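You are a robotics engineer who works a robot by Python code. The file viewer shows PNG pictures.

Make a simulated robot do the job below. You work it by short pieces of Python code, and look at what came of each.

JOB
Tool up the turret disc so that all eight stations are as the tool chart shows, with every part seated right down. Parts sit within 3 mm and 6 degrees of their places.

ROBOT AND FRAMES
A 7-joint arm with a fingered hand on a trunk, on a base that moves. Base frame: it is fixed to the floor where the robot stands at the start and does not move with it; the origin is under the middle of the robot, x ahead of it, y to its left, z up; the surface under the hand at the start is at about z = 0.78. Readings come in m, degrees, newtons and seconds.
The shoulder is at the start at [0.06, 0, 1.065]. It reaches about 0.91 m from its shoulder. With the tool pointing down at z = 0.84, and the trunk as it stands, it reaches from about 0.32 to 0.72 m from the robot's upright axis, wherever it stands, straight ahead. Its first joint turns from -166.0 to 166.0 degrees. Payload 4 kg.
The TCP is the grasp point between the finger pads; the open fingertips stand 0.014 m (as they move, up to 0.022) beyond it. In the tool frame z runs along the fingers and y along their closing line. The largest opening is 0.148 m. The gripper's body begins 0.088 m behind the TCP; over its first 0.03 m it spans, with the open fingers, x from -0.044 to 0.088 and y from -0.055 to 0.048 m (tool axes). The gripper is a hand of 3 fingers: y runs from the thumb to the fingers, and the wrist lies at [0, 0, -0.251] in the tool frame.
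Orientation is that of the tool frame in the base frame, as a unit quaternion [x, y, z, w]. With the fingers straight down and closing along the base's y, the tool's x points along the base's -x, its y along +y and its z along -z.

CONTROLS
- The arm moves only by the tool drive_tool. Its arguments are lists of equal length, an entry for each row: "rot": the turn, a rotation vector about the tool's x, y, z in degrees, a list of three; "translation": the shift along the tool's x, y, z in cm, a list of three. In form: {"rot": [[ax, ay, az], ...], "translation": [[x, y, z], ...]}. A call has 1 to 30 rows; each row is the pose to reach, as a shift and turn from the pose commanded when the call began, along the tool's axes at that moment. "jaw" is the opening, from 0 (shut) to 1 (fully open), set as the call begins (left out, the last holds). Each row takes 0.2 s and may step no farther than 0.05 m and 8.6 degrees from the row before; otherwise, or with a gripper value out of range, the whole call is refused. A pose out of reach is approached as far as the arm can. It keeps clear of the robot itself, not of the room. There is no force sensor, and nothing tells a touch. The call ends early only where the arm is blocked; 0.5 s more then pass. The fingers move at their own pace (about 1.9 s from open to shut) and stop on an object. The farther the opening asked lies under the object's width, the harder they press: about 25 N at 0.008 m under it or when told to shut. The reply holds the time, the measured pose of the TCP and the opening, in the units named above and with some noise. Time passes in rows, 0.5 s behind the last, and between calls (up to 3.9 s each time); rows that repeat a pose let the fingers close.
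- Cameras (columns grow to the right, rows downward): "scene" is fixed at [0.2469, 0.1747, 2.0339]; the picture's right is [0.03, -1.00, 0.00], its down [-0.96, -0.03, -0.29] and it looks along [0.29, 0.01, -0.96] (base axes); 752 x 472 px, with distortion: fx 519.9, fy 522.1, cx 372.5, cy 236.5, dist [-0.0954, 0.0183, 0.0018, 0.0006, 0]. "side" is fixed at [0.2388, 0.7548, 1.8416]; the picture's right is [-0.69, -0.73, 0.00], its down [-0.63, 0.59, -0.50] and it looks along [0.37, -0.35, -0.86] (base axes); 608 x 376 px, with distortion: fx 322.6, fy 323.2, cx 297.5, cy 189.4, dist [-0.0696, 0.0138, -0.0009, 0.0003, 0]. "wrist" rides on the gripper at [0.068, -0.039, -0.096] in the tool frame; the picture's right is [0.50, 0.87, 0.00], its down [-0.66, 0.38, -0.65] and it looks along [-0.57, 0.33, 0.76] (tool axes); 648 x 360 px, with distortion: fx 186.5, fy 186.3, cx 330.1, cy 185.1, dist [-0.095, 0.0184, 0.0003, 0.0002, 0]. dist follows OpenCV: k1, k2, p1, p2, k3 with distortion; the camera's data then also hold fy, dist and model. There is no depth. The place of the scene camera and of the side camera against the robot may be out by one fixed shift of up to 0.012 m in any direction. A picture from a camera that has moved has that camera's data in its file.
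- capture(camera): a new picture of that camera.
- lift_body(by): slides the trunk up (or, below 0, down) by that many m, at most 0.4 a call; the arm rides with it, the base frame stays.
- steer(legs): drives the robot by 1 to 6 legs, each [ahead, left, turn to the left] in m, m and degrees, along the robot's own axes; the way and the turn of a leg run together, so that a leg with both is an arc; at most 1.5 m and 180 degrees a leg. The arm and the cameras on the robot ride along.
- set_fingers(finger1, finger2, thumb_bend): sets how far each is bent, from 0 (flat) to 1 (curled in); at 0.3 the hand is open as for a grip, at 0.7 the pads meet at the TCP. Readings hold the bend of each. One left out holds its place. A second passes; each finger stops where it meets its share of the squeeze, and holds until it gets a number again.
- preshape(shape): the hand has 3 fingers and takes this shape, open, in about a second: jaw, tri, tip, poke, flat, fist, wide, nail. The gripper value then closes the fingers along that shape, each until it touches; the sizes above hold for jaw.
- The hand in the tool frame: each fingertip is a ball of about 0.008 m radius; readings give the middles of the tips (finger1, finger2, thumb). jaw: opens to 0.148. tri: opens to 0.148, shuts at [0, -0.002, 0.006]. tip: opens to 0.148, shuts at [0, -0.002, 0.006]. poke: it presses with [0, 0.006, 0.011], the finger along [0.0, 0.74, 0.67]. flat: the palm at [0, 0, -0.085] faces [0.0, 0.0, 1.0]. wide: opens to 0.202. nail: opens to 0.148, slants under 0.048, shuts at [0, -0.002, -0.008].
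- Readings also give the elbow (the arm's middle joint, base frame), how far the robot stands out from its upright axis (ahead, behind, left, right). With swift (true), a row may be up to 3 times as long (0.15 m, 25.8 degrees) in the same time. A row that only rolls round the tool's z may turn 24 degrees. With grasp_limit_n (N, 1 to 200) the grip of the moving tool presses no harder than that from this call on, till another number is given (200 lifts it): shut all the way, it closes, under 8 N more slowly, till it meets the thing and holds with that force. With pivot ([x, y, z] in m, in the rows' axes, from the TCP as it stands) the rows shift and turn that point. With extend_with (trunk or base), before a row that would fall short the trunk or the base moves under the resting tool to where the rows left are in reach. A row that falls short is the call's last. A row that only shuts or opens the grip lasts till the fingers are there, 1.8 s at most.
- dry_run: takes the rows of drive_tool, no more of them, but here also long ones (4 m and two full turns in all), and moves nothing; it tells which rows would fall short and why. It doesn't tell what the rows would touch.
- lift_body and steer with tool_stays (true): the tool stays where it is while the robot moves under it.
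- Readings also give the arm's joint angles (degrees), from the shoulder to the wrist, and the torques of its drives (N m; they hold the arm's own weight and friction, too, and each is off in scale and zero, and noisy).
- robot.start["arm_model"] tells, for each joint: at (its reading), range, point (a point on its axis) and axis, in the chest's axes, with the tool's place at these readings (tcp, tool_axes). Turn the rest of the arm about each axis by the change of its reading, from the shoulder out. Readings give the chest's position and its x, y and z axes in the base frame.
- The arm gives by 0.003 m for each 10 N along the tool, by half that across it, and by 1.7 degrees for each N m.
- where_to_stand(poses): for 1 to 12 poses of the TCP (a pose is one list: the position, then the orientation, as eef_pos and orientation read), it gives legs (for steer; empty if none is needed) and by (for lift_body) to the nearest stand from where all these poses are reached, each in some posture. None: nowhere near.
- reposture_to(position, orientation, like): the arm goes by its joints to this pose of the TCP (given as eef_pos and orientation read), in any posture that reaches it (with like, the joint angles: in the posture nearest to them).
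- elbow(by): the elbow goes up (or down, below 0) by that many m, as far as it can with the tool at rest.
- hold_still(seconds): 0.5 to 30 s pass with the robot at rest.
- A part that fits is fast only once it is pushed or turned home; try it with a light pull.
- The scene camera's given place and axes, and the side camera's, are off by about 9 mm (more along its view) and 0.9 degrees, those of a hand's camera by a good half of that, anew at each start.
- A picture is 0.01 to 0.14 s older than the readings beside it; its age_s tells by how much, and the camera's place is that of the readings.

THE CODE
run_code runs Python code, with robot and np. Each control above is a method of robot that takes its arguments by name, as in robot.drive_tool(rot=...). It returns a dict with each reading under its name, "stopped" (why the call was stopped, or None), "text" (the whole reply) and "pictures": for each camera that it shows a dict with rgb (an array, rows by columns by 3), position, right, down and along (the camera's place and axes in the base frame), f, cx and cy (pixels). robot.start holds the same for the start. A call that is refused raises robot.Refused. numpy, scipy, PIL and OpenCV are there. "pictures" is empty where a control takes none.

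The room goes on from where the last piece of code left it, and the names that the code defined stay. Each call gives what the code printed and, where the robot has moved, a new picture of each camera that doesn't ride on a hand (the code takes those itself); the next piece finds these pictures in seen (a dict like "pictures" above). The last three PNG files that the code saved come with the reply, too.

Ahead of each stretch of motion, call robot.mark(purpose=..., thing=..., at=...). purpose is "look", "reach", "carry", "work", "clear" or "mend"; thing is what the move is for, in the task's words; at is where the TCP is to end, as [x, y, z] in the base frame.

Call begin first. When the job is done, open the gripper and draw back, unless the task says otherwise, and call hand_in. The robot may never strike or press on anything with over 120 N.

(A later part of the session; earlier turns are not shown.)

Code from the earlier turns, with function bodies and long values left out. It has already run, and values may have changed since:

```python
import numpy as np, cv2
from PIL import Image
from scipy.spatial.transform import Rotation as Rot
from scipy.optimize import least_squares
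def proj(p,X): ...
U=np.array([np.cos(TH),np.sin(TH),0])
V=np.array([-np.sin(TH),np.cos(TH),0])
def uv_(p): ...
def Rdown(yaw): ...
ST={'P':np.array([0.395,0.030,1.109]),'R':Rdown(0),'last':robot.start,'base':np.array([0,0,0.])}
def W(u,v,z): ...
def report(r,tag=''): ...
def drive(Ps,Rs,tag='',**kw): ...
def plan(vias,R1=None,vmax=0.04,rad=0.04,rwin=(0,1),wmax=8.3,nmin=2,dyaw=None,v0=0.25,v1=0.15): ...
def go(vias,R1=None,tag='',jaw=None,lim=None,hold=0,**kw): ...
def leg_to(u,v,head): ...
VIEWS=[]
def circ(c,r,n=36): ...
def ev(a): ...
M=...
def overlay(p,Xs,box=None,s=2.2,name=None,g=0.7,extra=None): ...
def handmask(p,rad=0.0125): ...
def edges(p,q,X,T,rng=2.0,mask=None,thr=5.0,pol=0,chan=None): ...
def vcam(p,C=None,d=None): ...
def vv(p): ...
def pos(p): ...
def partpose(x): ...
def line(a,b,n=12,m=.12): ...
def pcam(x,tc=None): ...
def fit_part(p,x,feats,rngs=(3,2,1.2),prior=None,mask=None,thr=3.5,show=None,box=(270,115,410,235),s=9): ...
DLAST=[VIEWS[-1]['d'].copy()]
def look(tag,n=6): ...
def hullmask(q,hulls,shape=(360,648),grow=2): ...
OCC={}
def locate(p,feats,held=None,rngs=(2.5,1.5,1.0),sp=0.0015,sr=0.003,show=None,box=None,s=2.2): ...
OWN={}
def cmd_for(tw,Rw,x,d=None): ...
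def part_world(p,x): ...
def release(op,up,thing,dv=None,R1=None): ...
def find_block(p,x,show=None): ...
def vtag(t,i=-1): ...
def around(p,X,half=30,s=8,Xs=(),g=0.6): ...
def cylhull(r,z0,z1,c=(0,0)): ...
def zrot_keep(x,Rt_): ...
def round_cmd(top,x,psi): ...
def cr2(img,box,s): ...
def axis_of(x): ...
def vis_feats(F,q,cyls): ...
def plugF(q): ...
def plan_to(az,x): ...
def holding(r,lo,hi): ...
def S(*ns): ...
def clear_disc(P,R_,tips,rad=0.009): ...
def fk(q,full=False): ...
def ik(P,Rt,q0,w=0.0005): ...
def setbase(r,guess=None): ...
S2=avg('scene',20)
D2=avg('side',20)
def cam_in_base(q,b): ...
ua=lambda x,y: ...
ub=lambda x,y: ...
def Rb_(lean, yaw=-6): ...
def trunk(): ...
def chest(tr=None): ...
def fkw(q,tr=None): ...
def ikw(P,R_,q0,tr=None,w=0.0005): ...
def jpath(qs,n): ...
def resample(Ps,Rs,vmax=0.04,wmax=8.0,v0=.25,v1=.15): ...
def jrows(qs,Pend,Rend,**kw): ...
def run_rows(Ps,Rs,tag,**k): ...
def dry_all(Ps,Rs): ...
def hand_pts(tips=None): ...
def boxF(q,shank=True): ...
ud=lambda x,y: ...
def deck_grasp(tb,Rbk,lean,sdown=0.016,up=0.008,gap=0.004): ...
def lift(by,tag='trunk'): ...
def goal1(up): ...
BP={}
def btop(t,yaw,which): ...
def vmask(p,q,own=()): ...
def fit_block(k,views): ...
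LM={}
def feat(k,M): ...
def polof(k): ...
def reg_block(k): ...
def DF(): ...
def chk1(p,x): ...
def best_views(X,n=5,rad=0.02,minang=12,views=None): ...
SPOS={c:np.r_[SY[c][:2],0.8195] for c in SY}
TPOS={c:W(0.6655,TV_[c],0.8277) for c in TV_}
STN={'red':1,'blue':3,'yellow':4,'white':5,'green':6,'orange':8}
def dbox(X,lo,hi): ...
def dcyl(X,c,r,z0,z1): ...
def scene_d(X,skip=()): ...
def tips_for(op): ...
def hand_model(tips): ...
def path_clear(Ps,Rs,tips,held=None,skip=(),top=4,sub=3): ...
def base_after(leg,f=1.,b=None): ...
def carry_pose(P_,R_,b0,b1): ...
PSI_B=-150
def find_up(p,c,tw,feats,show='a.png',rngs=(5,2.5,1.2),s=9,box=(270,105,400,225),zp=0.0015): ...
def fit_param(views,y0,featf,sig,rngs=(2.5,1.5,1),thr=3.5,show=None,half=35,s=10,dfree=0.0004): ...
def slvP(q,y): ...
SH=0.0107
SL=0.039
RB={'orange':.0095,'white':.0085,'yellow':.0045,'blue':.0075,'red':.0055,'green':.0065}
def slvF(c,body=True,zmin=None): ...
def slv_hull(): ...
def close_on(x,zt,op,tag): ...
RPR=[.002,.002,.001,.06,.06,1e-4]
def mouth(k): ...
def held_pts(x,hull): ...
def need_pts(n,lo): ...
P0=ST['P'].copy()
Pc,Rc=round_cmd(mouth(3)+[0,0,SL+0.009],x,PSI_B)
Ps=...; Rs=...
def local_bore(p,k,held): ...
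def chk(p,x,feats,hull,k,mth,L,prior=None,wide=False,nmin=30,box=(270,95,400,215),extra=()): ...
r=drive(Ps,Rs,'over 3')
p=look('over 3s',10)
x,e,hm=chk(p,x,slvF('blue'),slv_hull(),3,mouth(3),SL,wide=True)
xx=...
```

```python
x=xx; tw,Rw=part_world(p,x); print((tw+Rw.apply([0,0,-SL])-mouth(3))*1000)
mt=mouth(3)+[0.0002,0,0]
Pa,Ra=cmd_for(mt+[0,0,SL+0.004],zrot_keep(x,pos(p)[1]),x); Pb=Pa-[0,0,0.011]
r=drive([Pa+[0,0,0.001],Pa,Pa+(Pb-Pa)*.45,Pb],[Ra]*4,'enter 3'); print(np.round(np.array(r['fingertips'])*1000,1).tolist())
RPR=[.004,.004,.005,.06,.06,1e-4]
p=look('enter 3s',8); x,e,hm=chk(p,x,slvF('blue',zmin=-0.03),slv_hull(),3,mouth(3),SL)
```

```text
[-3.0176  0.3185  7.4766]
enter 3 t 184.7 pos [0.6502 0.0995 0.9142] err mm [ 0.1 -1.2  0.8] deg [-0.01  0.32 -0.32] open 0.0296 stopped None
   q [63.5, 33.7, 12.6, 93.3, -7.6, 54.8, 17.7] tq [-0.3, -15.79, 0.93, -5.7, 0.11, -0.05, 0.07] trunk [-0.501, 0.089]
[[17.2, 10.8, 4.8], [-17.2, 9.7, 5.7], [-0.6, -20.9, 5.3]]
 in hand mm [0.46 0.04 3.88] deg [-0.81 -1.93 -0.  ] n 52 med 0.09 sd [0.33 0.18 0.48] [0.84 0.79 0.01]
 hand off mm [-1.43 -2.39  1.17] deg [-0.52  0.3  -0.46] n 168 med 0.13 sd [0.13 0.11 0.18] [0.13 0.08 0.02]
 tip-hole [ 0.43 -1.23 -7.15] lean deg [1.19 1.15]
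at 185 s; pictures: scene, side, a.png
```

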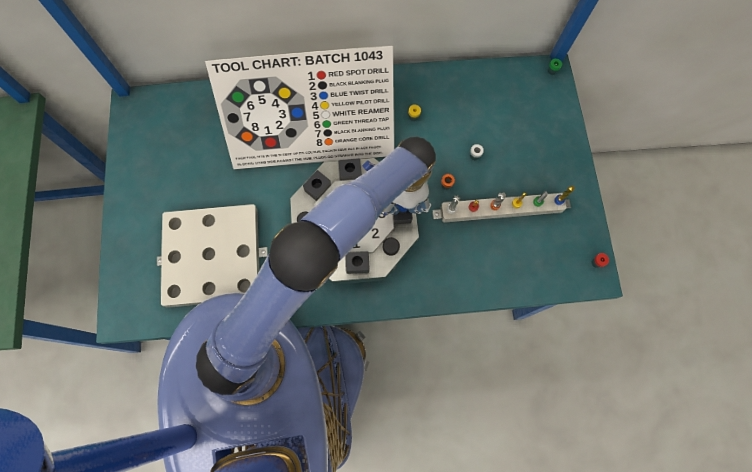

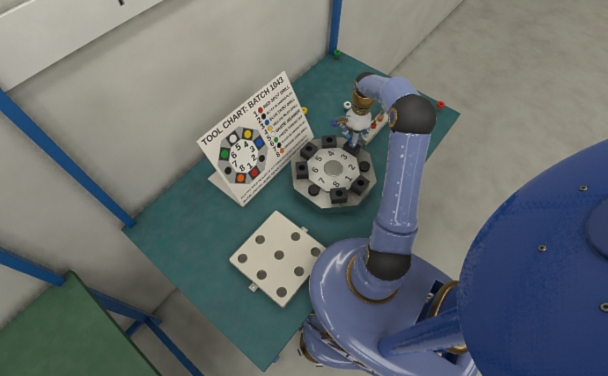

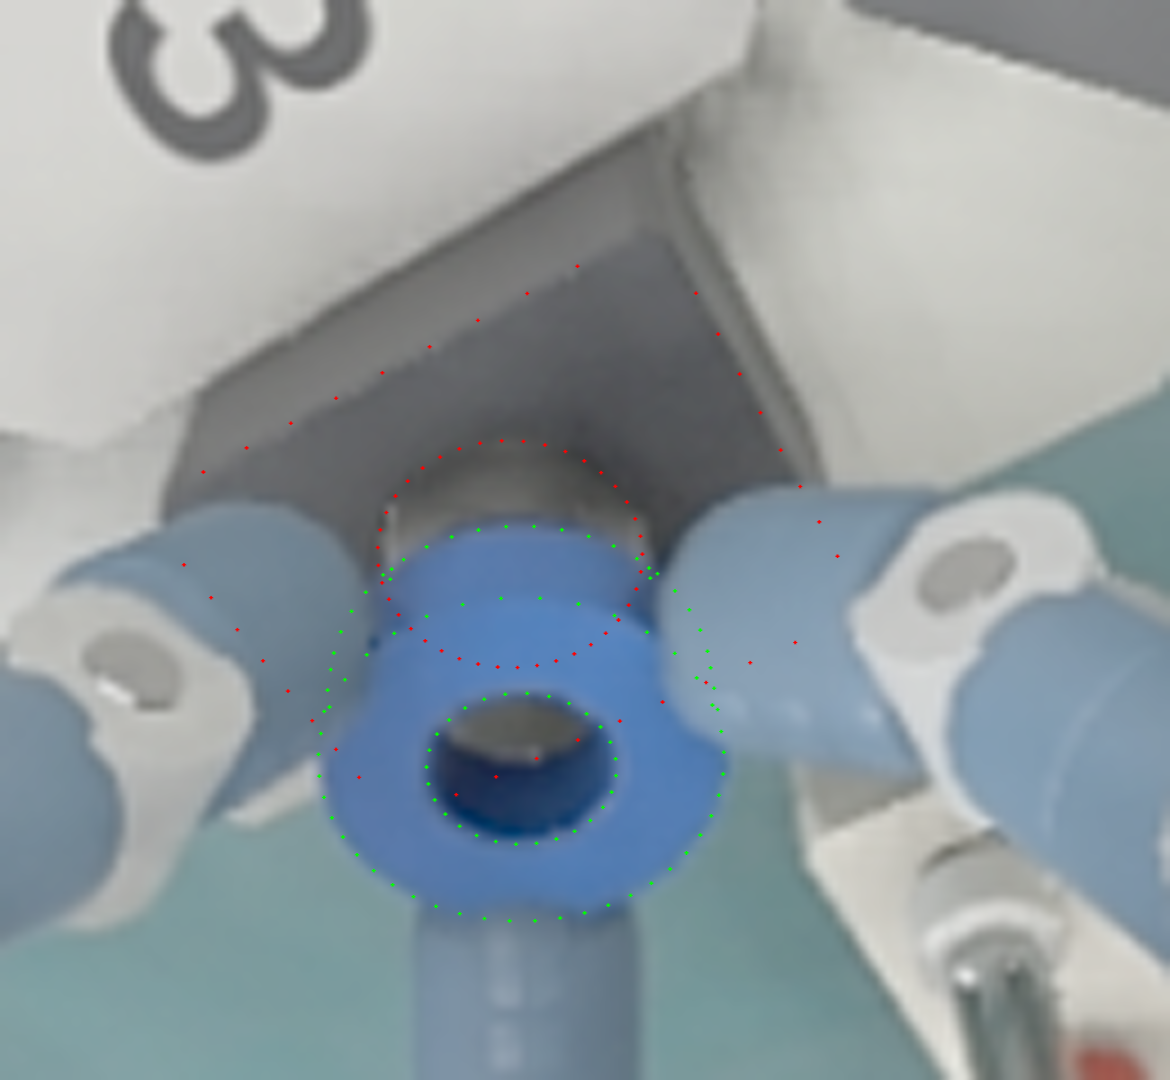

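```python
Pb=ST['P']+[0,0,-(SL-SH+e[2])-0.0008]
r=go([Pb],None,'seat 3',vmax=0.009,v0=.6,v1=.3)
p=look('seat 3s',6); x,e,hm=chk(p,x,slvF('blue',body=False),slv_hull(),3,mouth(3),SH,prior=[.004,.004,.005,.01,.01,1e-4])
def reg_sleeve(c):
    k=STN[c]; SPOS[c]=mouth(k)+[0,0,SH]; LM.pop('k%d'%k,None); OCC['S%d'%k]=[cylhull(0.0165,SPOS[c][2]-SH,SPOS[c][2],SPOS[c])]
    LM['k%d'%k]=(*circ(SPOS[c],RB[c],28),0); OWN['k%d'%k]=('B%d'%k,'S%d'%k,'hub')
def verify_sleeve(c,show='c.png'):
    k=STN[c]; reg_sleeve(c); p=look('after %ds'%k,10)
    locate(p,[f for f in DF() if f!='k%d'%k],sp=0.002,sr=0.004); p['occ']=dict(OCC)
    x=find_up(p,c,SPOS[c],slvF(c,body=False),show=show,rngs=(2,1.5,1),zp=0.004,box=(280,75,380,175),s=10); tw,_=part_world(p,x)
    print(' sleeve',c,'top - seat',np.round((tw-SPOS[c])*1000,2)); return p,tw
if abs(e[2])<0.002:
    r=release(0.042,0.045,'blue sleeve in station 3'); p,tw=verify_sleeve('blue')
```

```text
seat 3 t 185.8 pos [0.6487 0.099  0.894 ] err mm [-1.4 -1.7  2.5] deg [-0.12  0.28 -0.32] open 0.0296 stopped None
   q [63.1, 35.4, 12.0, 94.5, -7.9, 51.8, 17.9] tq [-0.32, -15.95, 1.45, -4.45, 0.3, -0.04, 0.05] trunk [-0.501, 0.089]
 in hand mm [0.06 0.06 4.01] deg [-0.77 -1.88 -0.  ] n 52 med 0.09 sd [0.3  0.17 0.44] [0.49 0.47 0.01]
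code14:33: RuntimeWarning: invalid value encountered in cast
  ii=np.clip(np.round(uv).astype(int),0,[w-1,h-1]); ok&=mask[ii[:,1],ii[:,0]]==0
 hand off mm [-1.98 -2.28  2.17] deg [-0.53  0.27 -0.48] n 159 med 0.15 sd [0.1  0.07 0.16] [0.11 0.07 0.02]
 tip-hole [ 0.17 -0.81  0.06] lean deg [1.15 1.1 ]
release t 188.0 pos [0.6487 0.1001 0.9384] err mm [-1.4 -0.6  1.9] deg [ 0.03  0.21 -0.32] open 0.0431 stopped None
   q [63.3, 31.5, 12.3, 92.1, -6.6, 57.9, 17.1] tq [0.35, -14.99, 0.39, -5.48, -0.08, 0.03, 0.03] trunk [-0.501, 0.089]
 hand off mm [-1.41 -1.26  1.82] deg [-0.58  0.25 -0.47] n 173 med 0.12 sd [0.17 0.15 0.19] [0.12 0.09 0.03]
 in hand mm [-1.06  0.54 49.65] deg [-0.58 -0.37  0.  ] n 91 med 0.11 sd [0.29 0.16 0.57] [0.22 0.22 0.01]
 sleeve blue top - seat [ 0.28 -0.16 -0.93]
at 188 s; pictures: scene, side, a.png, c.png
```

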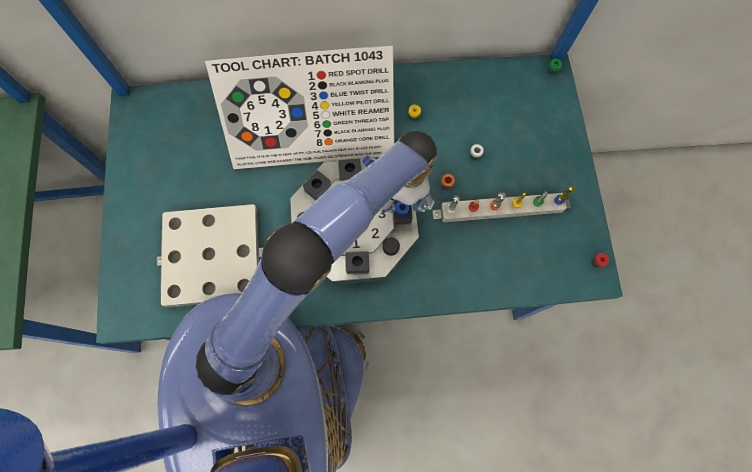

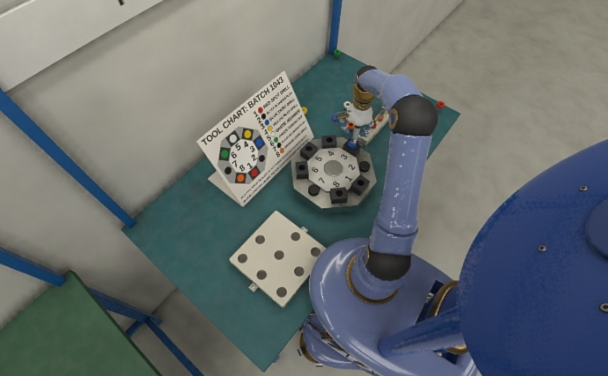

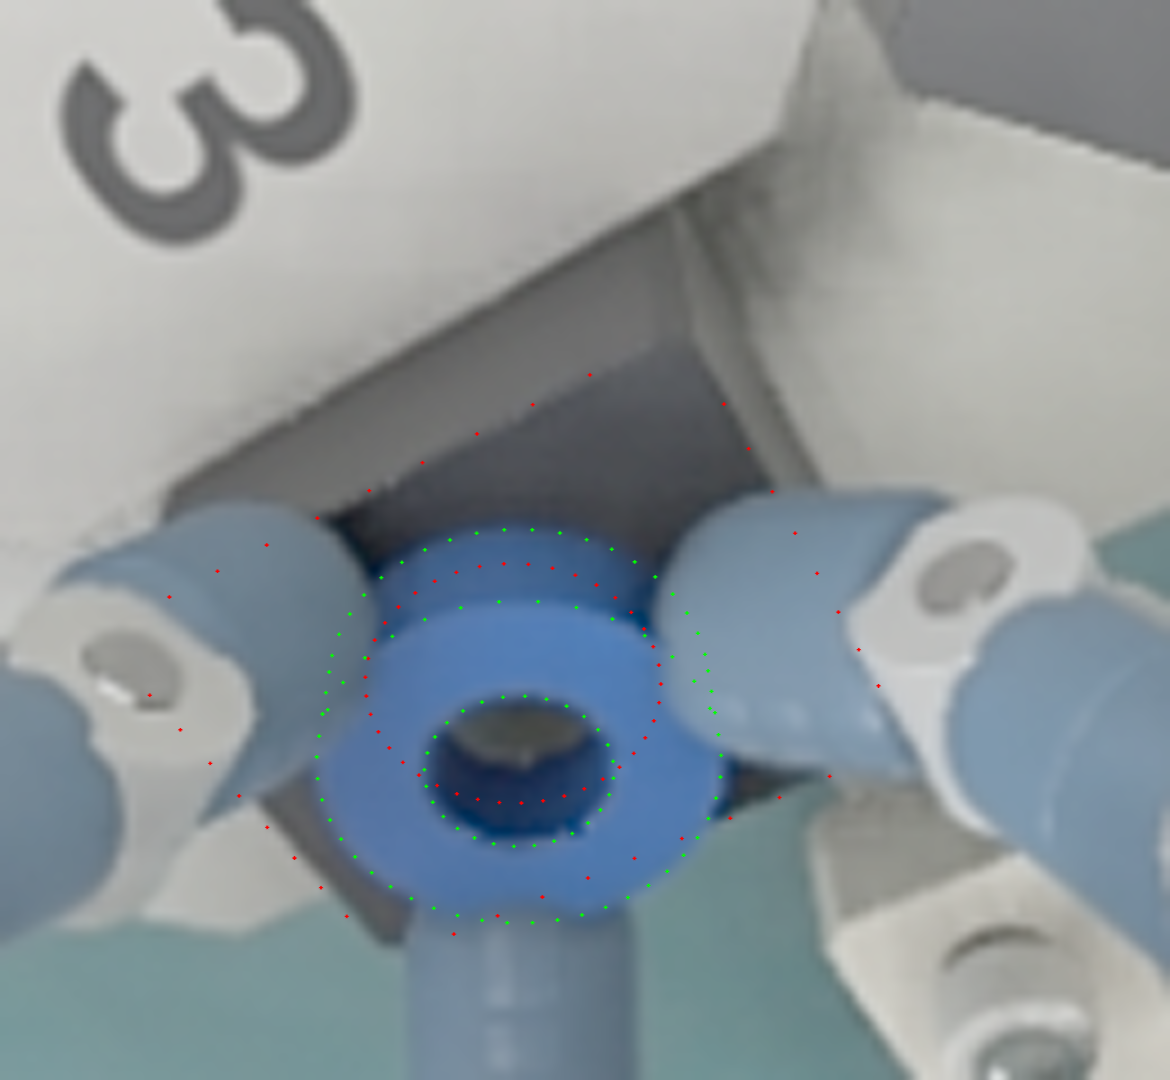

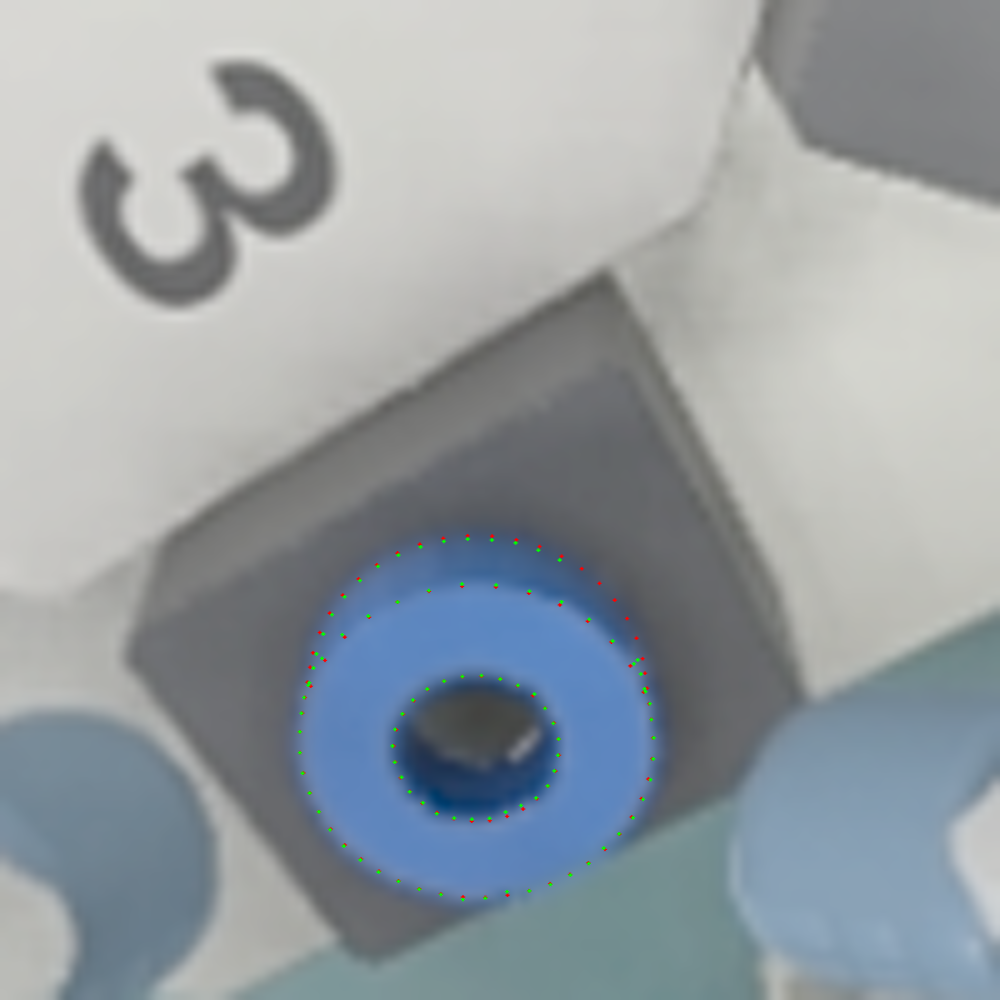

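```python
import io,contextlib
def quiet(f,*a,**k):
    with contextlib.redirect_stdout(io.StringIO()): return f(*a,**k)
idx={i:p['tag'] for i,p in enumerate(VIEWS)}
for i in (44,45,46,47,48,49,51,52):
    p=VIEWS[i]; best=None
    xx=quiet(fit_part,p,[0,0.001,-0.004 if i!=44 else -0.001,0,0,0],plugF,(4,2.5,1.5,1),prior=[.004,.004,.006,.05,.05,1e-4],mask=handmask(p,0.0095))
    print(i,p['tag'],p['r']['time'],np.round(xx[:3]*1000,2),np.round(np.degrees(xx[3:]),1),p['r']['joint angles'])
for i in (17,18,19,20,24,25,26,27,31,32,33,34,38,39,40,41):
    p=VIEWS[i]
    xx=quiet(find_block,p,np.array([0,0.005,-0.008,0.03,0,0]),None)
    print(i,p['tag'],p['r']['time'],np.round(xx[:3]*1000,2),np.round(np.degrees(xx[3:]),1))
ims=[cr2(VIEWS[i]['rgb'],(275,115,385,225),4) for i in (45,46,47,51,52)]
Image.fromarray(np.vstack([np.hstack(ims[:3]),np.hstack(ims[3:]+[ims[0]*0])])).save('a.png')
```

```text
44 pre black blanking plug 94.9 [-0.06  0.77  1.56] [-0.9 -0.5 -0. ] [-37.8, 44.3, -21.6, 92.2, 20.5, 47.3, -22.5]
45 held 96.0 [ 0.96  0.96 -4.38] [ 0.3  1.2 -0. ] [-37.7, 44.7, -21.4, 92.2, 20.6, 46.8, -22.6]
46 lifted 97.1 [ 0.73  1.86 -4.37] [ 0.9  0.1 -0. ] [-38.5, 40.5, -22.6, 91.4, 18.5, 51.6, -21.0]
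47 over 7 99.8 [ 0.83  2.03 -4.62] [1.3 0.1 0. ] [-16.3, 27.7, -28.2, 110.0, 18.2, 45.2, -52.1]
48 enter 7 100.9 [ 0.4   2.09 -4.21] [0.3 0.1 0. ] [-15.2, 28.8, -27.2, 110.8, 19.7, 42.9, -53.1]
49 seat 7 102.0 [ 0.47  2.1  -2.7 ] [-3.2 -5.9  0. ] [-13.7, 31.7, -25.1, 112.1, 21.8, 38.3, -54.7]
51 pre black blanking plug 106.9 [ 0.35  0.55 -1.6 ] [-0.  -0.8 -0. ] [-42.2, 49.6, -18.1, 81.0, 17.6, 52.2, -25.9]
52 lifted 109.4 [-0.13  0.89 -3.64] [ 0.7 -0.5 -0. ] [-42.6, 45.8, -18.7, 80.0, 16.1, 56.8, -24.9]
17 held 33.8 [-0.18  5.61 -4.98] [ 2.3  0.  -0. ]
18 lifted 35.2 [-0.27  9.4  -3.71] [ 5.5  0.7 -0.6]
19 over 4 39.8 [-0.3  10.93 -2.76] [ 5.7  0.9 -1.1]
20 enter 4 41.0 [-0.24 10.93 -2.7 ] [ 5.6  0.9 -0.8]
24 held 48.9 [-1.02  4.9  -5.79] [ 2.5 -0.1  0.3]
25 lifted 50.3 [-1.08 12.28 -3.03] [7.4 0.1 0.2]
26 over 5 54.8 [ 2.08  7.4  -8.28] [ 6.2 -1.2  3. ]
27 enter 5 56.0 [ 2.6  11.34 -8.  ] [ 5.7 -0.7  0.3]
31 held 64.3 [-0.8   2.79 -7.5 ] [ 1.7 -0.   0.4]
32 lifted 66.5 [-0.94 10.   -6.13] [ 6.2  0.5 -0.1]
33 over 3 72.2 [-0.6  10.72 -5.5 ] [ 5.3  0.3 -0.7]
34 enter 3 73.5 [-0.72 10.66 -5.41] [ 5.2  0.4 -0.7]
38 held 82.8 [-0.23  2.08 -8.99] [0.9 0.2 0.6]
39 lifted 84.2 [-0.3   6.73 -8.6 ] [3.7 0.2 0.7]
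40 over 8 87.7 [-0.34  7.55 -8.13] [3.2 0.1 0.4]
41 enter 8 88.9 [-0.23  7.92 -8.2 ] [ 3.7 -0.   0.3]
at 188 s; pictures: a.png
```

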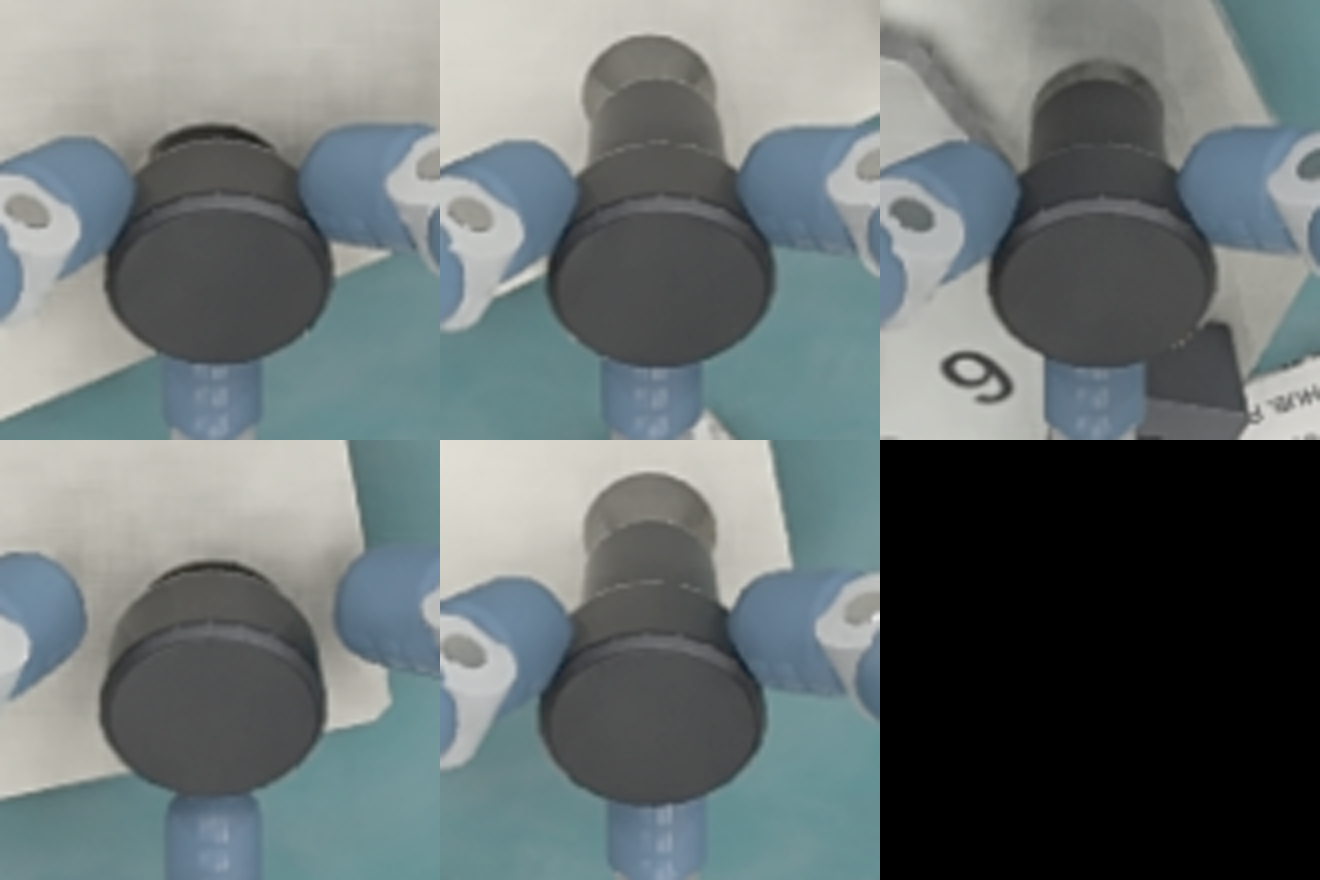

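```python
print(uv_(SPOS['green']),uv_(SPOS['yellow']),uv_(SPOS['red']))
def postX(u0,u1,v0,v1): return [line(W(u,v,0.78),W(u,v,1.15),38,0)[0] for u in(u0,u1) for v in(v0,v1)]
pv=[S2,D2,vtag('after 3s'),vtag('over 1'),vtag('seat 1'),vtag('hover blue')]
ims=[around(p,W(1.09,-0.464,0.85),h,int(450/(2*h)),postX(1.082,1.115,-0.48,-0.448))[:432,:432] for p,h in zip(pv,(37,25,37,25,25,25))]
Image.fromarray(np.vstack([np.hstack(ims[:3]),np.hstack(ims[3:])])).save('a.png')
ch=[line(W(.835,v,.78),W(.985,v,1.045),20,0)[0] for v in(.013,.434)]+[line(W(1.135,v,.78),W(.985,v,1.045),20,0)[0] for v in(.013,.434)]
a=overlay(vv(S2),ch,box=(190,30,450,190),s=3); b=overlay(vv(D2),ch,box=(180,55,340,215),s=3)
c=overlay(vv(vtag('after 1')),ch,s=1260/648)
Image.fromarray(np.vstack([np.hstack([a,b]),c])).save('b.png')
```

```text
[ 1.061  -0.4594  0.8195] [ 0.9445 -0.0501  0.8195] [ 0.5048 -0.4657  0.8195]
at 188 s; pictures: a.png, b.png
```

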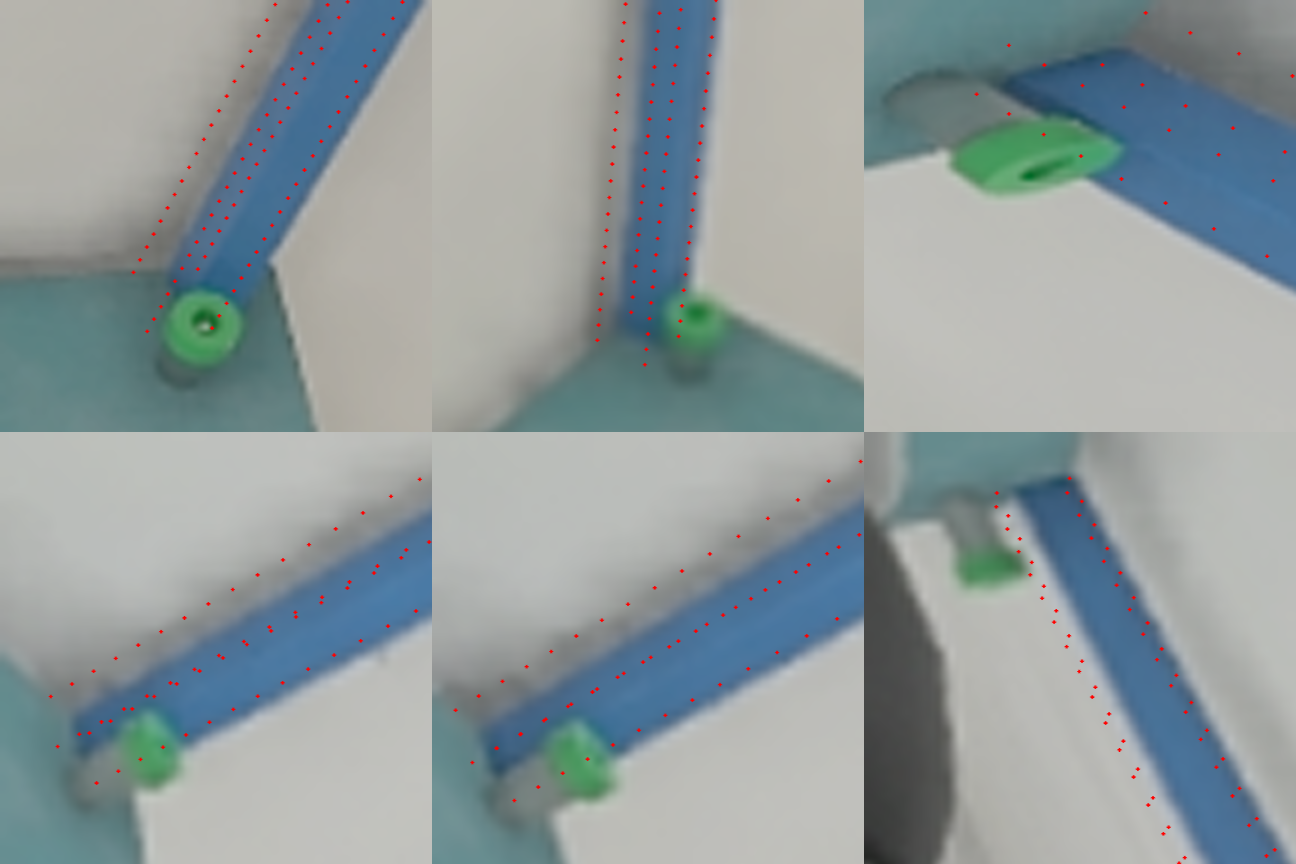

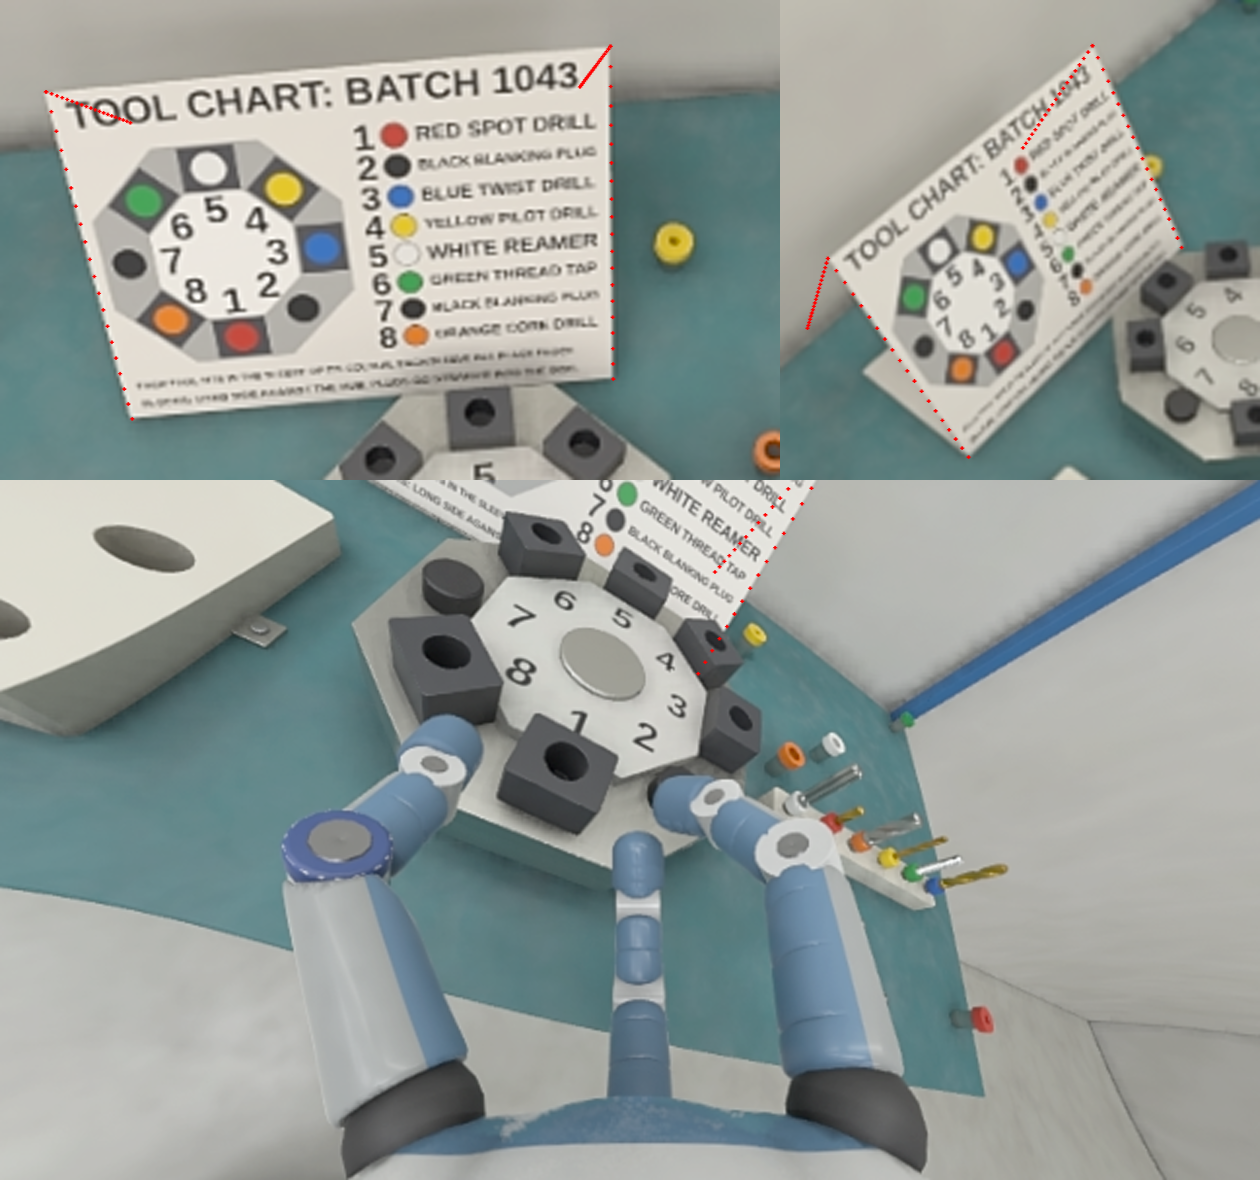

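```python
def post_sil(q,y):
    cs=[W(u,v,0) for u in y[:2] for v in y[2:]]; c=q['position']; a=[np.arctan2(*(k-c)[1::-1]) for k in cs]
    return {'l':(*line(cs[np.argmax(a)]+[0,0,.85],cs[np.argmax(a)]+[0,0,1.1],20,0),0),'r':(*line(cs[np.argmin(a)]+[0,0,.85],cs[np.argmin(a)]+[0,0,1.1],20,0),0)}
y=fit_param([S2,D2,vtag('after 3s'),vtag('over 1'),vtag('seat 1'),vtag('hover blue'),vtag('after 1')],[1.094,1.122,-0.495,-0.467],post_sil,[.01]*4,rngs=(2.5,1.5,1),thr=8,dfree=0.0015)
POST=y
ims=[around(p,W(1.09,-0.464,0.85),h,int(450/(2*h)),postX(*y))[:432,:432] for p,h in zip(pv,(37,25,37,25,25,25))]
Image.fromarray(np.vstack([np.hstack(ims[:3]),np.hstack(ims[3:])])).save('a.png')
```

```text
y [1085.58 1113.91 -492.29 -463.65    0.01    0.04    0.      0.83    0.71   -0.     -0.01    0.04   -0.     -0.03   -0.12    0.      0.      0.     -0.
    0.09    0.12    0.  ] 
 sd [2.38 2.59 1.95 1.98 1.24 1.33 1.5  1.26 1.33 1.5  1.24 0.92 1.5  1.21 0.98 1.5  1.5  1.5  1.5  1.24 0.92 1.5 ] med 0.05
  {(0, 'l'): (12, 0.0), (0, 'r'): (14, -0.0), (1, 'l'): (15, 0.02), (1, 'r'): (15, -0.02), (2, 'r'): (1, 0.22), (3, 'l'): (20, 0.02), (3, 'r'): (20, -0.02), (4, 'l'): (20, -0.01), (4, 'r'): (20, 0.01), (6, 'l'): (20, 0.0), (6, 'r'): (20, -0.0)}
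at 188 s; pictures: a.png
```

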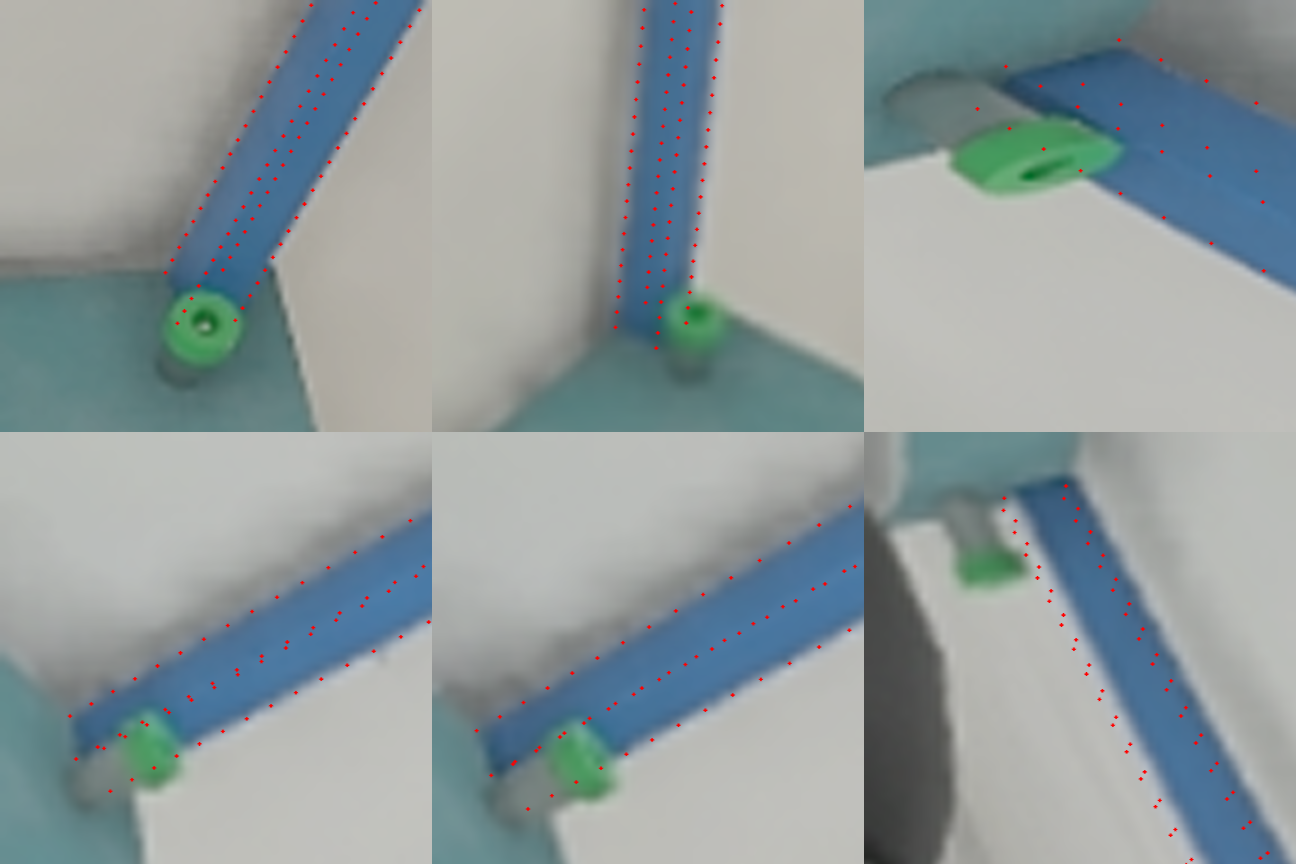

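```python
_sd=scene_d
def scene_d(X,skip=()):
    D=_sd(X,skip); Y=np.c_[X@U,X@V,X[:,2]]
    if 'post' in D: D['post']=dbox(Y,[POST[0],POST[2],.7],[POST[1],POST[3],2])
    if 'chart' in D:
        s=(Y[:,0]-.835)*.4926+(Y[:,2]-.78)*.8703; n=(Y[:,0]-.835)*.8703-(Y[:,2]-.78)*.4926
        D['chart']=np.minimum(dbox(np.c_[s,Y[:,1],n],[0,.013,0],[.3045,.434,.005]),dbox(Y,[.835,.013,.7],[1.0,.434,.786]))
    return D
leg=[line(W(u,v,0),W(u,v,0.75),16,0)[0] for u,v in[(0.455,-0.44),(0.485,-0.44),(0.455,-0.47)]]
a=overlay(vv(S2),leg,box=(490,280,570,340),s=8); b=overlay(vv(D2),leg,box=(370,160,450,220),s=8)
Image.fromarray(np.hstack([a,b])).save('a.png')
bC=np.r_[W(0.335,-0.17,0)[:2],7.1-25]; b0=ST['base'].copy(); ST['base']=bC; TRK=0.06
def lean_R(psi,az,th):
    """hand with heading psi whose wrist leans by th toward table angle az"""
    ax=np.cross([0,0,1.],ev(M['dth']+az)); return Rot.from_rotvec(ax*np.radians(th))*Rdown(M['dth']+psi)
def show_ik(n,P_,R_):
    c,Rc=chest(TRK); l=Rc.inv().apply(P_-c); az=np.degrees(np.arctan2(l[1],l[0]-0.06))
    best=min((ikw(P_,R_,[-az,30,0,95,0,55,j],TRK) for j in(-100,0,100)),key=lambda a:a[1]); print(n,np.round(best[0]),round(best[1],4))
show_ik('yellow',SPOS['yellow']-[0,0,.011],Rdown(M['dth']-215)); show_ik('orange',SPOS['orange']-[0,0,.011],Rdown(M['dth']-150)); show_ik('red',SPOS['red']-[0,0,.011],Rdown(M['dth']-170))
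show_ik('green',SPOS['green']-[0,0,.012],lean_R(-116,156,20))
for c in TPOS: show_ik('tool '+c,TPOS[c]-[0,0,.003],Rdown(M['dth']-180))
for k in BP: show_ik('station %d'%k,mouth(k)+[0,0,.02],Rdown(M['dth']-160))
ST['base']=b0
_=ST['P'],ST['R']
for n,P_,R_,sk in [('yellow',SPOS['yellow']-[0,0,.011],Rdown(M['dth']-215),'syellow'),('orange',SPOS['orange']-[0,0,.011],Rdown(M['dth']-150),'sorange'),('green',SPOS['green']-[0,0,.012],lean_R(-116,156,20),'sgreen')]+[(c,TPOS[c]-[0,0,.003],Rdown(M['dth']-180),'t'+c) for c in TPOS]:
    ST['P'],ST['R']=P_+[0,0,0.06],R_; print(n); path_clear([P_],[R_],tips_for(0.042),skip=(sk,),sub=12)
ST['P'],ST['R']=_
```

```text
yellow [-44.  62.  -8.  72.  10.  47. 134.] 0.0
orange [-34.  40.   5. 125. -12.  15.  85.] 0.0
red [ 41.  36.  -1. 139.   7.   6.   7.] 0.0
green [-4. 76. -2. 43.  0. 41.  5.] 0.0
tool white [-43.  32.  -1. 140.   4.   8. 104.] 0.0
tool red [-31.  32.   0. 142.  -2.   6.  98.] 0.0
tool orange [-18.  32.   2. 142.  -8.   6.  92.] 0.0
tool yellow [ -6.  32.   3. 141. -13.   8.  86.] 0.0
tool green [  6.  33.   6. 137. -17.  11.  80.] 0.0
tool blue [ 17.  35.   9. 131. -20.  15.  74.] 0.0
station 6 [-78.  46.  -5.  85.   4.  49. 117.] 0.0
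station 4 [-62.  32.  -1. 113.   1.  35. 104.] 0.0
station 5 [-68.  41.  -3.  94.   2.  45. 109.] 0.0
station 3 [-66.  23.  -2. 131.   2.  27. 107.] 0.0
station 8 [-98.  35.  -9. 107.   8.  38. 129.] 0.0
station 1 [-99.  25.  -9. 126.   8.  29. 128.] 0.0
yellow
  clear mm [('chart', np.float64(8.8), 'row 0', 'hand'), ('table', np.float64(14.5), 'row 0', 'hand'), ('wall', np.float64(85.9), 'row 0', 'hand'), ('disc', np.float64(125.4), 'row 0', 'hand')]
orange
  clear mm [('table', np.float64(14.5), 'row 0', 'hand'), ('twhite', np.float64(18.5), 'row 0', 'hand'), ('rack', np.float64(25.9), 'row 0', 'hand'), ('tred', np.float64(30.3), 'row 0', 'hand')]
green
  clear mm [('table', np.float64(3.9), 'row 0', 'hand'), ('post', np.float64(7.5), 'row 0', 'hand'), ('wall', np.float64(26.4), 'row 0', 'hand'), ('swhite', np.float64(242.7), 'row 0', 'hand')]
white
  clear mm [('rack', np.float64(2.7), 'row 0', 'hand'), ('sorange', np.float64(21.9), 'row 0', 'hand'), ('disc', np.float64(25.1), 'row 0', 'hand'), ('tred', np.float64(27.3), 'row 0', 'hand')]
red
  clear mm [('twhite', np.float64(-18.3), 'row 0', 'hand'), ('rack', np.float64(1.7), 'row 0', 'hand'), ('torange', np.float64(22.4), 'row 0', 'hand'), ('table', np.float64(30.7), 'row 0', 'hand')]
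orange
  clear mm [('tred', np.float64(-12.3), 'row 0', 'hand'), ('rack', np.float64(1.7), 'row 0', 'hand'), ('tyellow', np.float64(24.3), 'row 0', 'hand'), ('table', np.float64(30.7), 'row 0', 'hand')]
yellow
  clear mm [('torange', np.float64(-18.8), 'row 0', 'hand'), ('rack', np.float64(1.7), 'row 0', 'hand'), ('tgreen', np.float64(27.3), 'row 0', 'hand'), ('table', np.float64(30.7), 'row 0', 'hand')]
green
  clear mm [('tyellow', np.float64(-13.8), 'row 0', 'hand'), ('rack', np.float64(1.7), 'row 0', 'hand'), ('tblue', np.float64(7.2), 'row 0', 'hand'), ('table', np.float64(30.7), 'row 0', 'hand')]
blue
  clear mm [('tgreen', np.float64(-15.8), 'row 0', 'hand'), ('rack', np.float64(1.7), 'row 0', 'hand'), ('table', np.float64(30.7), 'row 0', 'hand'), ('tyellow', np.float64(41.2), 'row 0', 'hand')]
at 188 s; pictures: a.png
```

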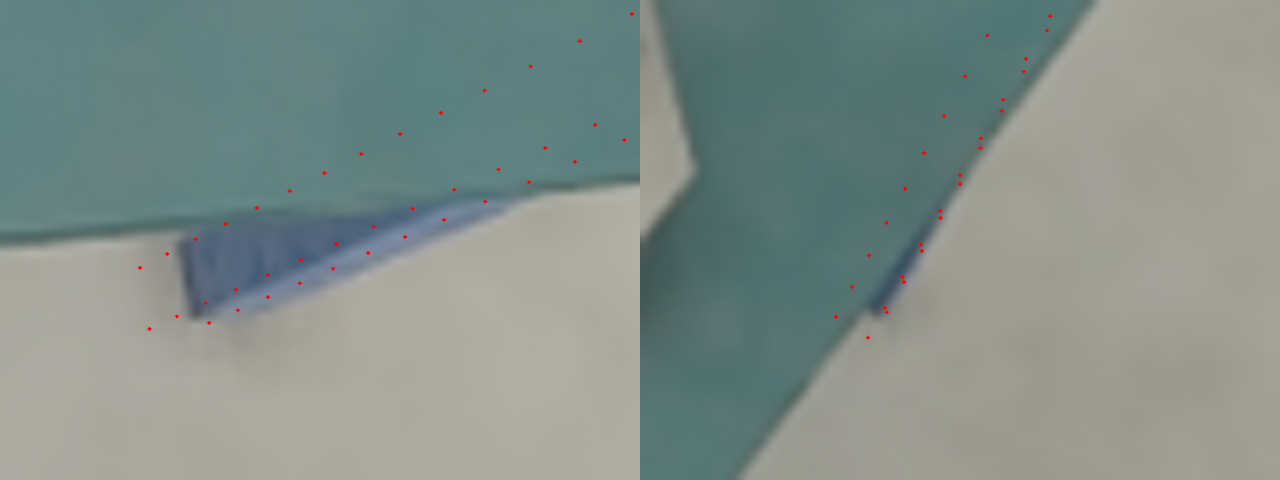

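```python
robot.mark(purpose='reach',thing='yellow sleeve',at=(SPOS['yellow']-[0,0,0.011]).tolist())
r=lift(0.06)
b0=ST['base'].copy(); l1=leg_to(0.262,0.0,b0[2]); b1=base_after(l1); ST['base']=b1; l2=leg_to(0.33,-0.17,7.1-25); ST['base']=b0; print(l1,l2,base_after(l2,1,b1))
r=robot.steer(legs=[l1,l2],tool_stays=True)
keep=ST['P'].copy(),ST['R']; setbase(r); ST['P'],ST['R']=keep; report(r,'stand C'); print(r['text'] if r['stopped'] else '')
p=look('stand C',8); locate(p,DF(),rngs=(8,5,3,1.5,1),sp=0.006,sr=0.01,show='a.png'); p['occ']=dict(OCC)
```

```text
trunk t 189.3 pos [0.6489 0.0987 0.9963] err mm [-1.2 -2.  -0.2] deg [ 0.03  0.21 -0.32] open 0.0431 stopped None
   q [63.9, 31.8, 13.1, 92.2, -7.2, 57.7, 17.5] tq [0.6, -15.76, 0.81, -5.53, 0.02, 0.03, 0.02] trunk [-0.561, 0.029]
[-0.0442583842643048, -0.37716487982506214, 0.0] [0.09663001212219341, -0.15812244308184764, -30.743882846882023] [  0.3485  -0.1279 -17.9   ]
 base [  0.3449  -0.1318 -18.5183] uv [ 0.326 -0.173] read [0.344, -0.133, -18.5] [0.3458, -0.1306, 1.1259] [0.279, 0.3, 0.422, 0.308]
stand C t 202.1 pos [0.6484 0.0999 0.998 ] err mm [-1.7 -0.8  1.5] deg [-0.26 -0.   -0.94] open 0.0431 stopped None
   q [-16.7, 14.9, 52.1, 125.4, -15.8, 45.7, 114.3] tq [0.71, -7.61, 1.01, -4.68, -0.06, -0.17, 0.04] trunk [-0.561, 0.029]

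 hand off mm [-3.72 -0.69  1.47] deg [-0.59 -0.36 -1.02] n 231 med 0.18 sd [0.3  0.36 0.24] [0.16 0.12 0.03]
at 202 s; pictures: scene, side, a.png
```

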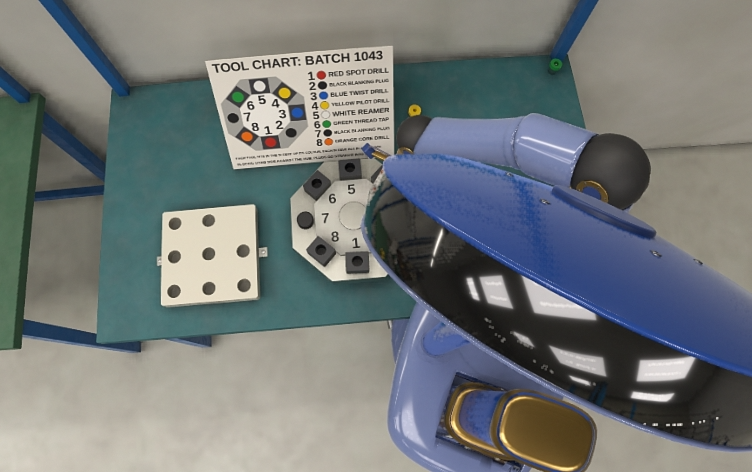

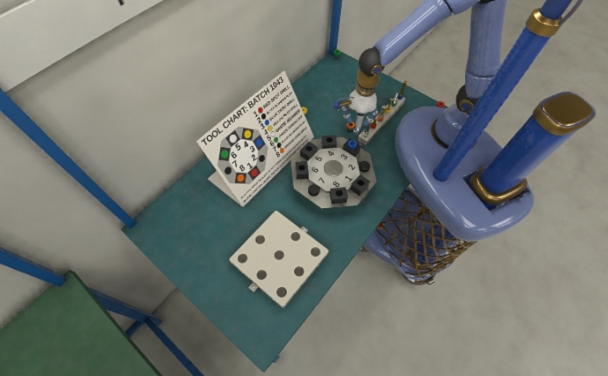

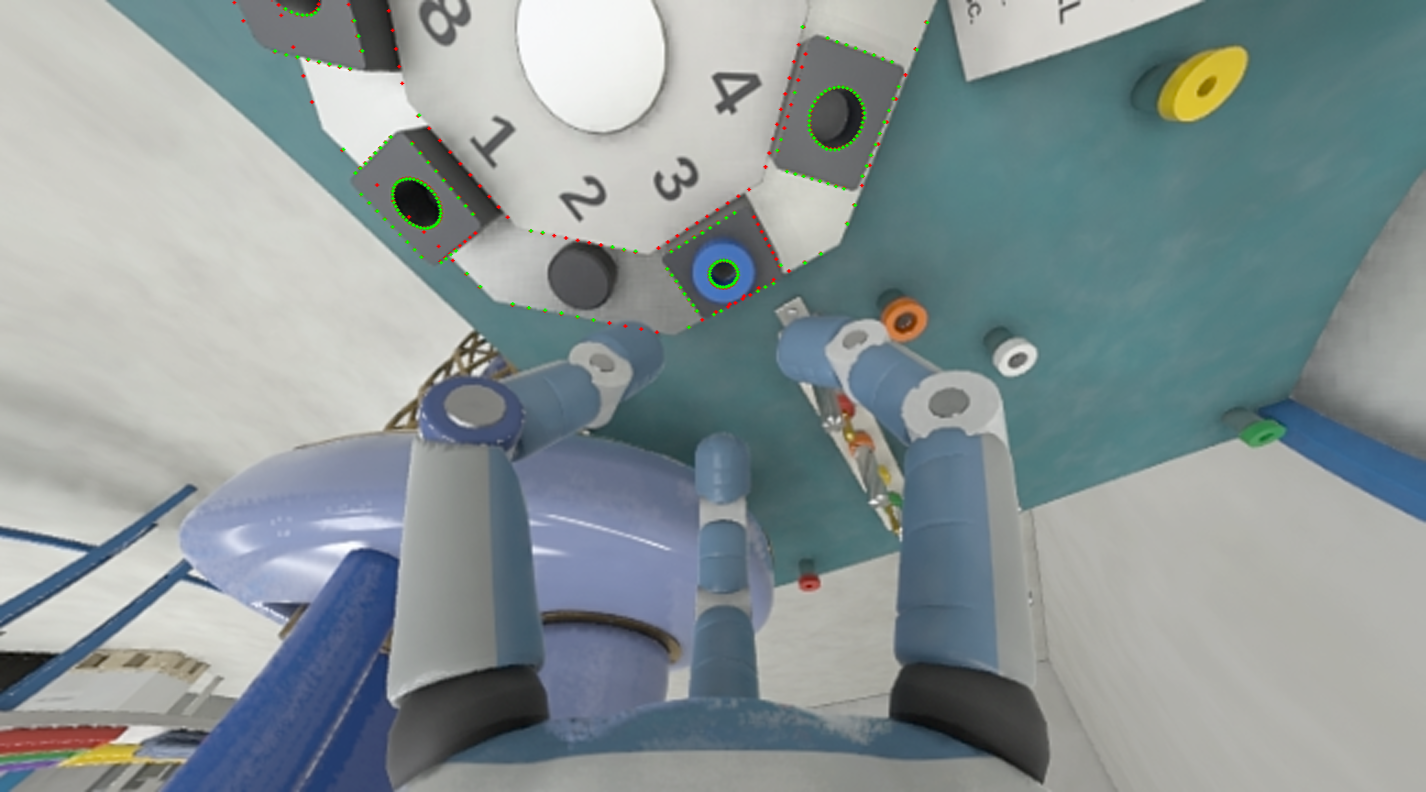

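```python
D_C=np.array([-0.003,-0.0008,0.0005,0,0,np.radians(-0.7)])
def hand_cmd(Pw,Rw,d): return np.array(Pw)-d[:3],Rot.from_rotvec(d[3:]).inv()*Rw
def safe_go(vias,R1,tag,tips=None,held=None,skip=(),need=0.005,jaw=None,**kw):
    Ps,Rs=plan(vias,R1,**kw); t=dry_all(Ps,Rs); d=DLAST[0]
    keep=ST['P']; ST['P']=keep+d[:3]
    c_=path_clear([a+d[:3] for a in Ps],Rs,tips or ST['last']['fingertips'],held,skip); ST['P']=keep
    if not t.startswith('every') or c_<need: raise RuntimeError('not driven: %s / %.4f'%(t,c_))
    r=run_rows(Ps,Rs,tag,**({} if jaw is None else {'jaw':jaw/0.148}))
    if r['stopped']: raise RuntimeError(r['stopped'])
    return r
DLAST[0]=D_C.copy()
Ph,Rh=hand_cmd(SPOS['yellow']+[0,0,0.035]-0.006*V,Rdown(M['dth']-215),D_C)
r=safe_go([W(0.80,-0.085,0.97),Ph+[0,0,0.03],Ph],Rh,'to yellow',tips=tips_for(0.044),need=0.01,vmax=0.04,rad=[0.1,0.03],rwin=(0,.7))
p=look('hover yellow',8); x=find_up(p,'yellow',SPOS['yellow'],slvF('yellow'),zp=0.002)
tw,Rw=part_world(p,x); print((tw-SPOS['yellow'])*1000)
overlay(vv(p),ch,s=2.2,name='b.png');
```

```text
clear mm [('chart', np.float64(14.9), 'row 13', 'hand'), ('syellow', np.float64(22.4), 'row 13', 'hand'), ('table', np.float64(60.5), 'row 13', 'hand'), ('wall', np.float64(85.8), 'row 13', 'hand')]
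to yellow t 205.3 pos [0.9444 0.0571 0.8531] err mm [-2.8 -4.7 -0.9] deg [-0.28  0.3  -0.88] open 0.0431 stopped None
   q [-27.3, 59.4, 21.6, 70.8, -23.2, 54.3, 152.5] tq [0.44, -20.38, 1.56, -4.67, -0.1, -0.16, 0.08] trunk [-0.561, 0.029]
 in hand mm [ -5.86 -10.15  35.49] deg [ 0.05 -0.04  0.  ] n 96 med 0.10 sd [0.26 0.13 0.48] [0.17 0.19 0.01]
[ 0.325   5.7572 -0.4907]
at 205 s; pictures: scene, side, a.png, b.png
```

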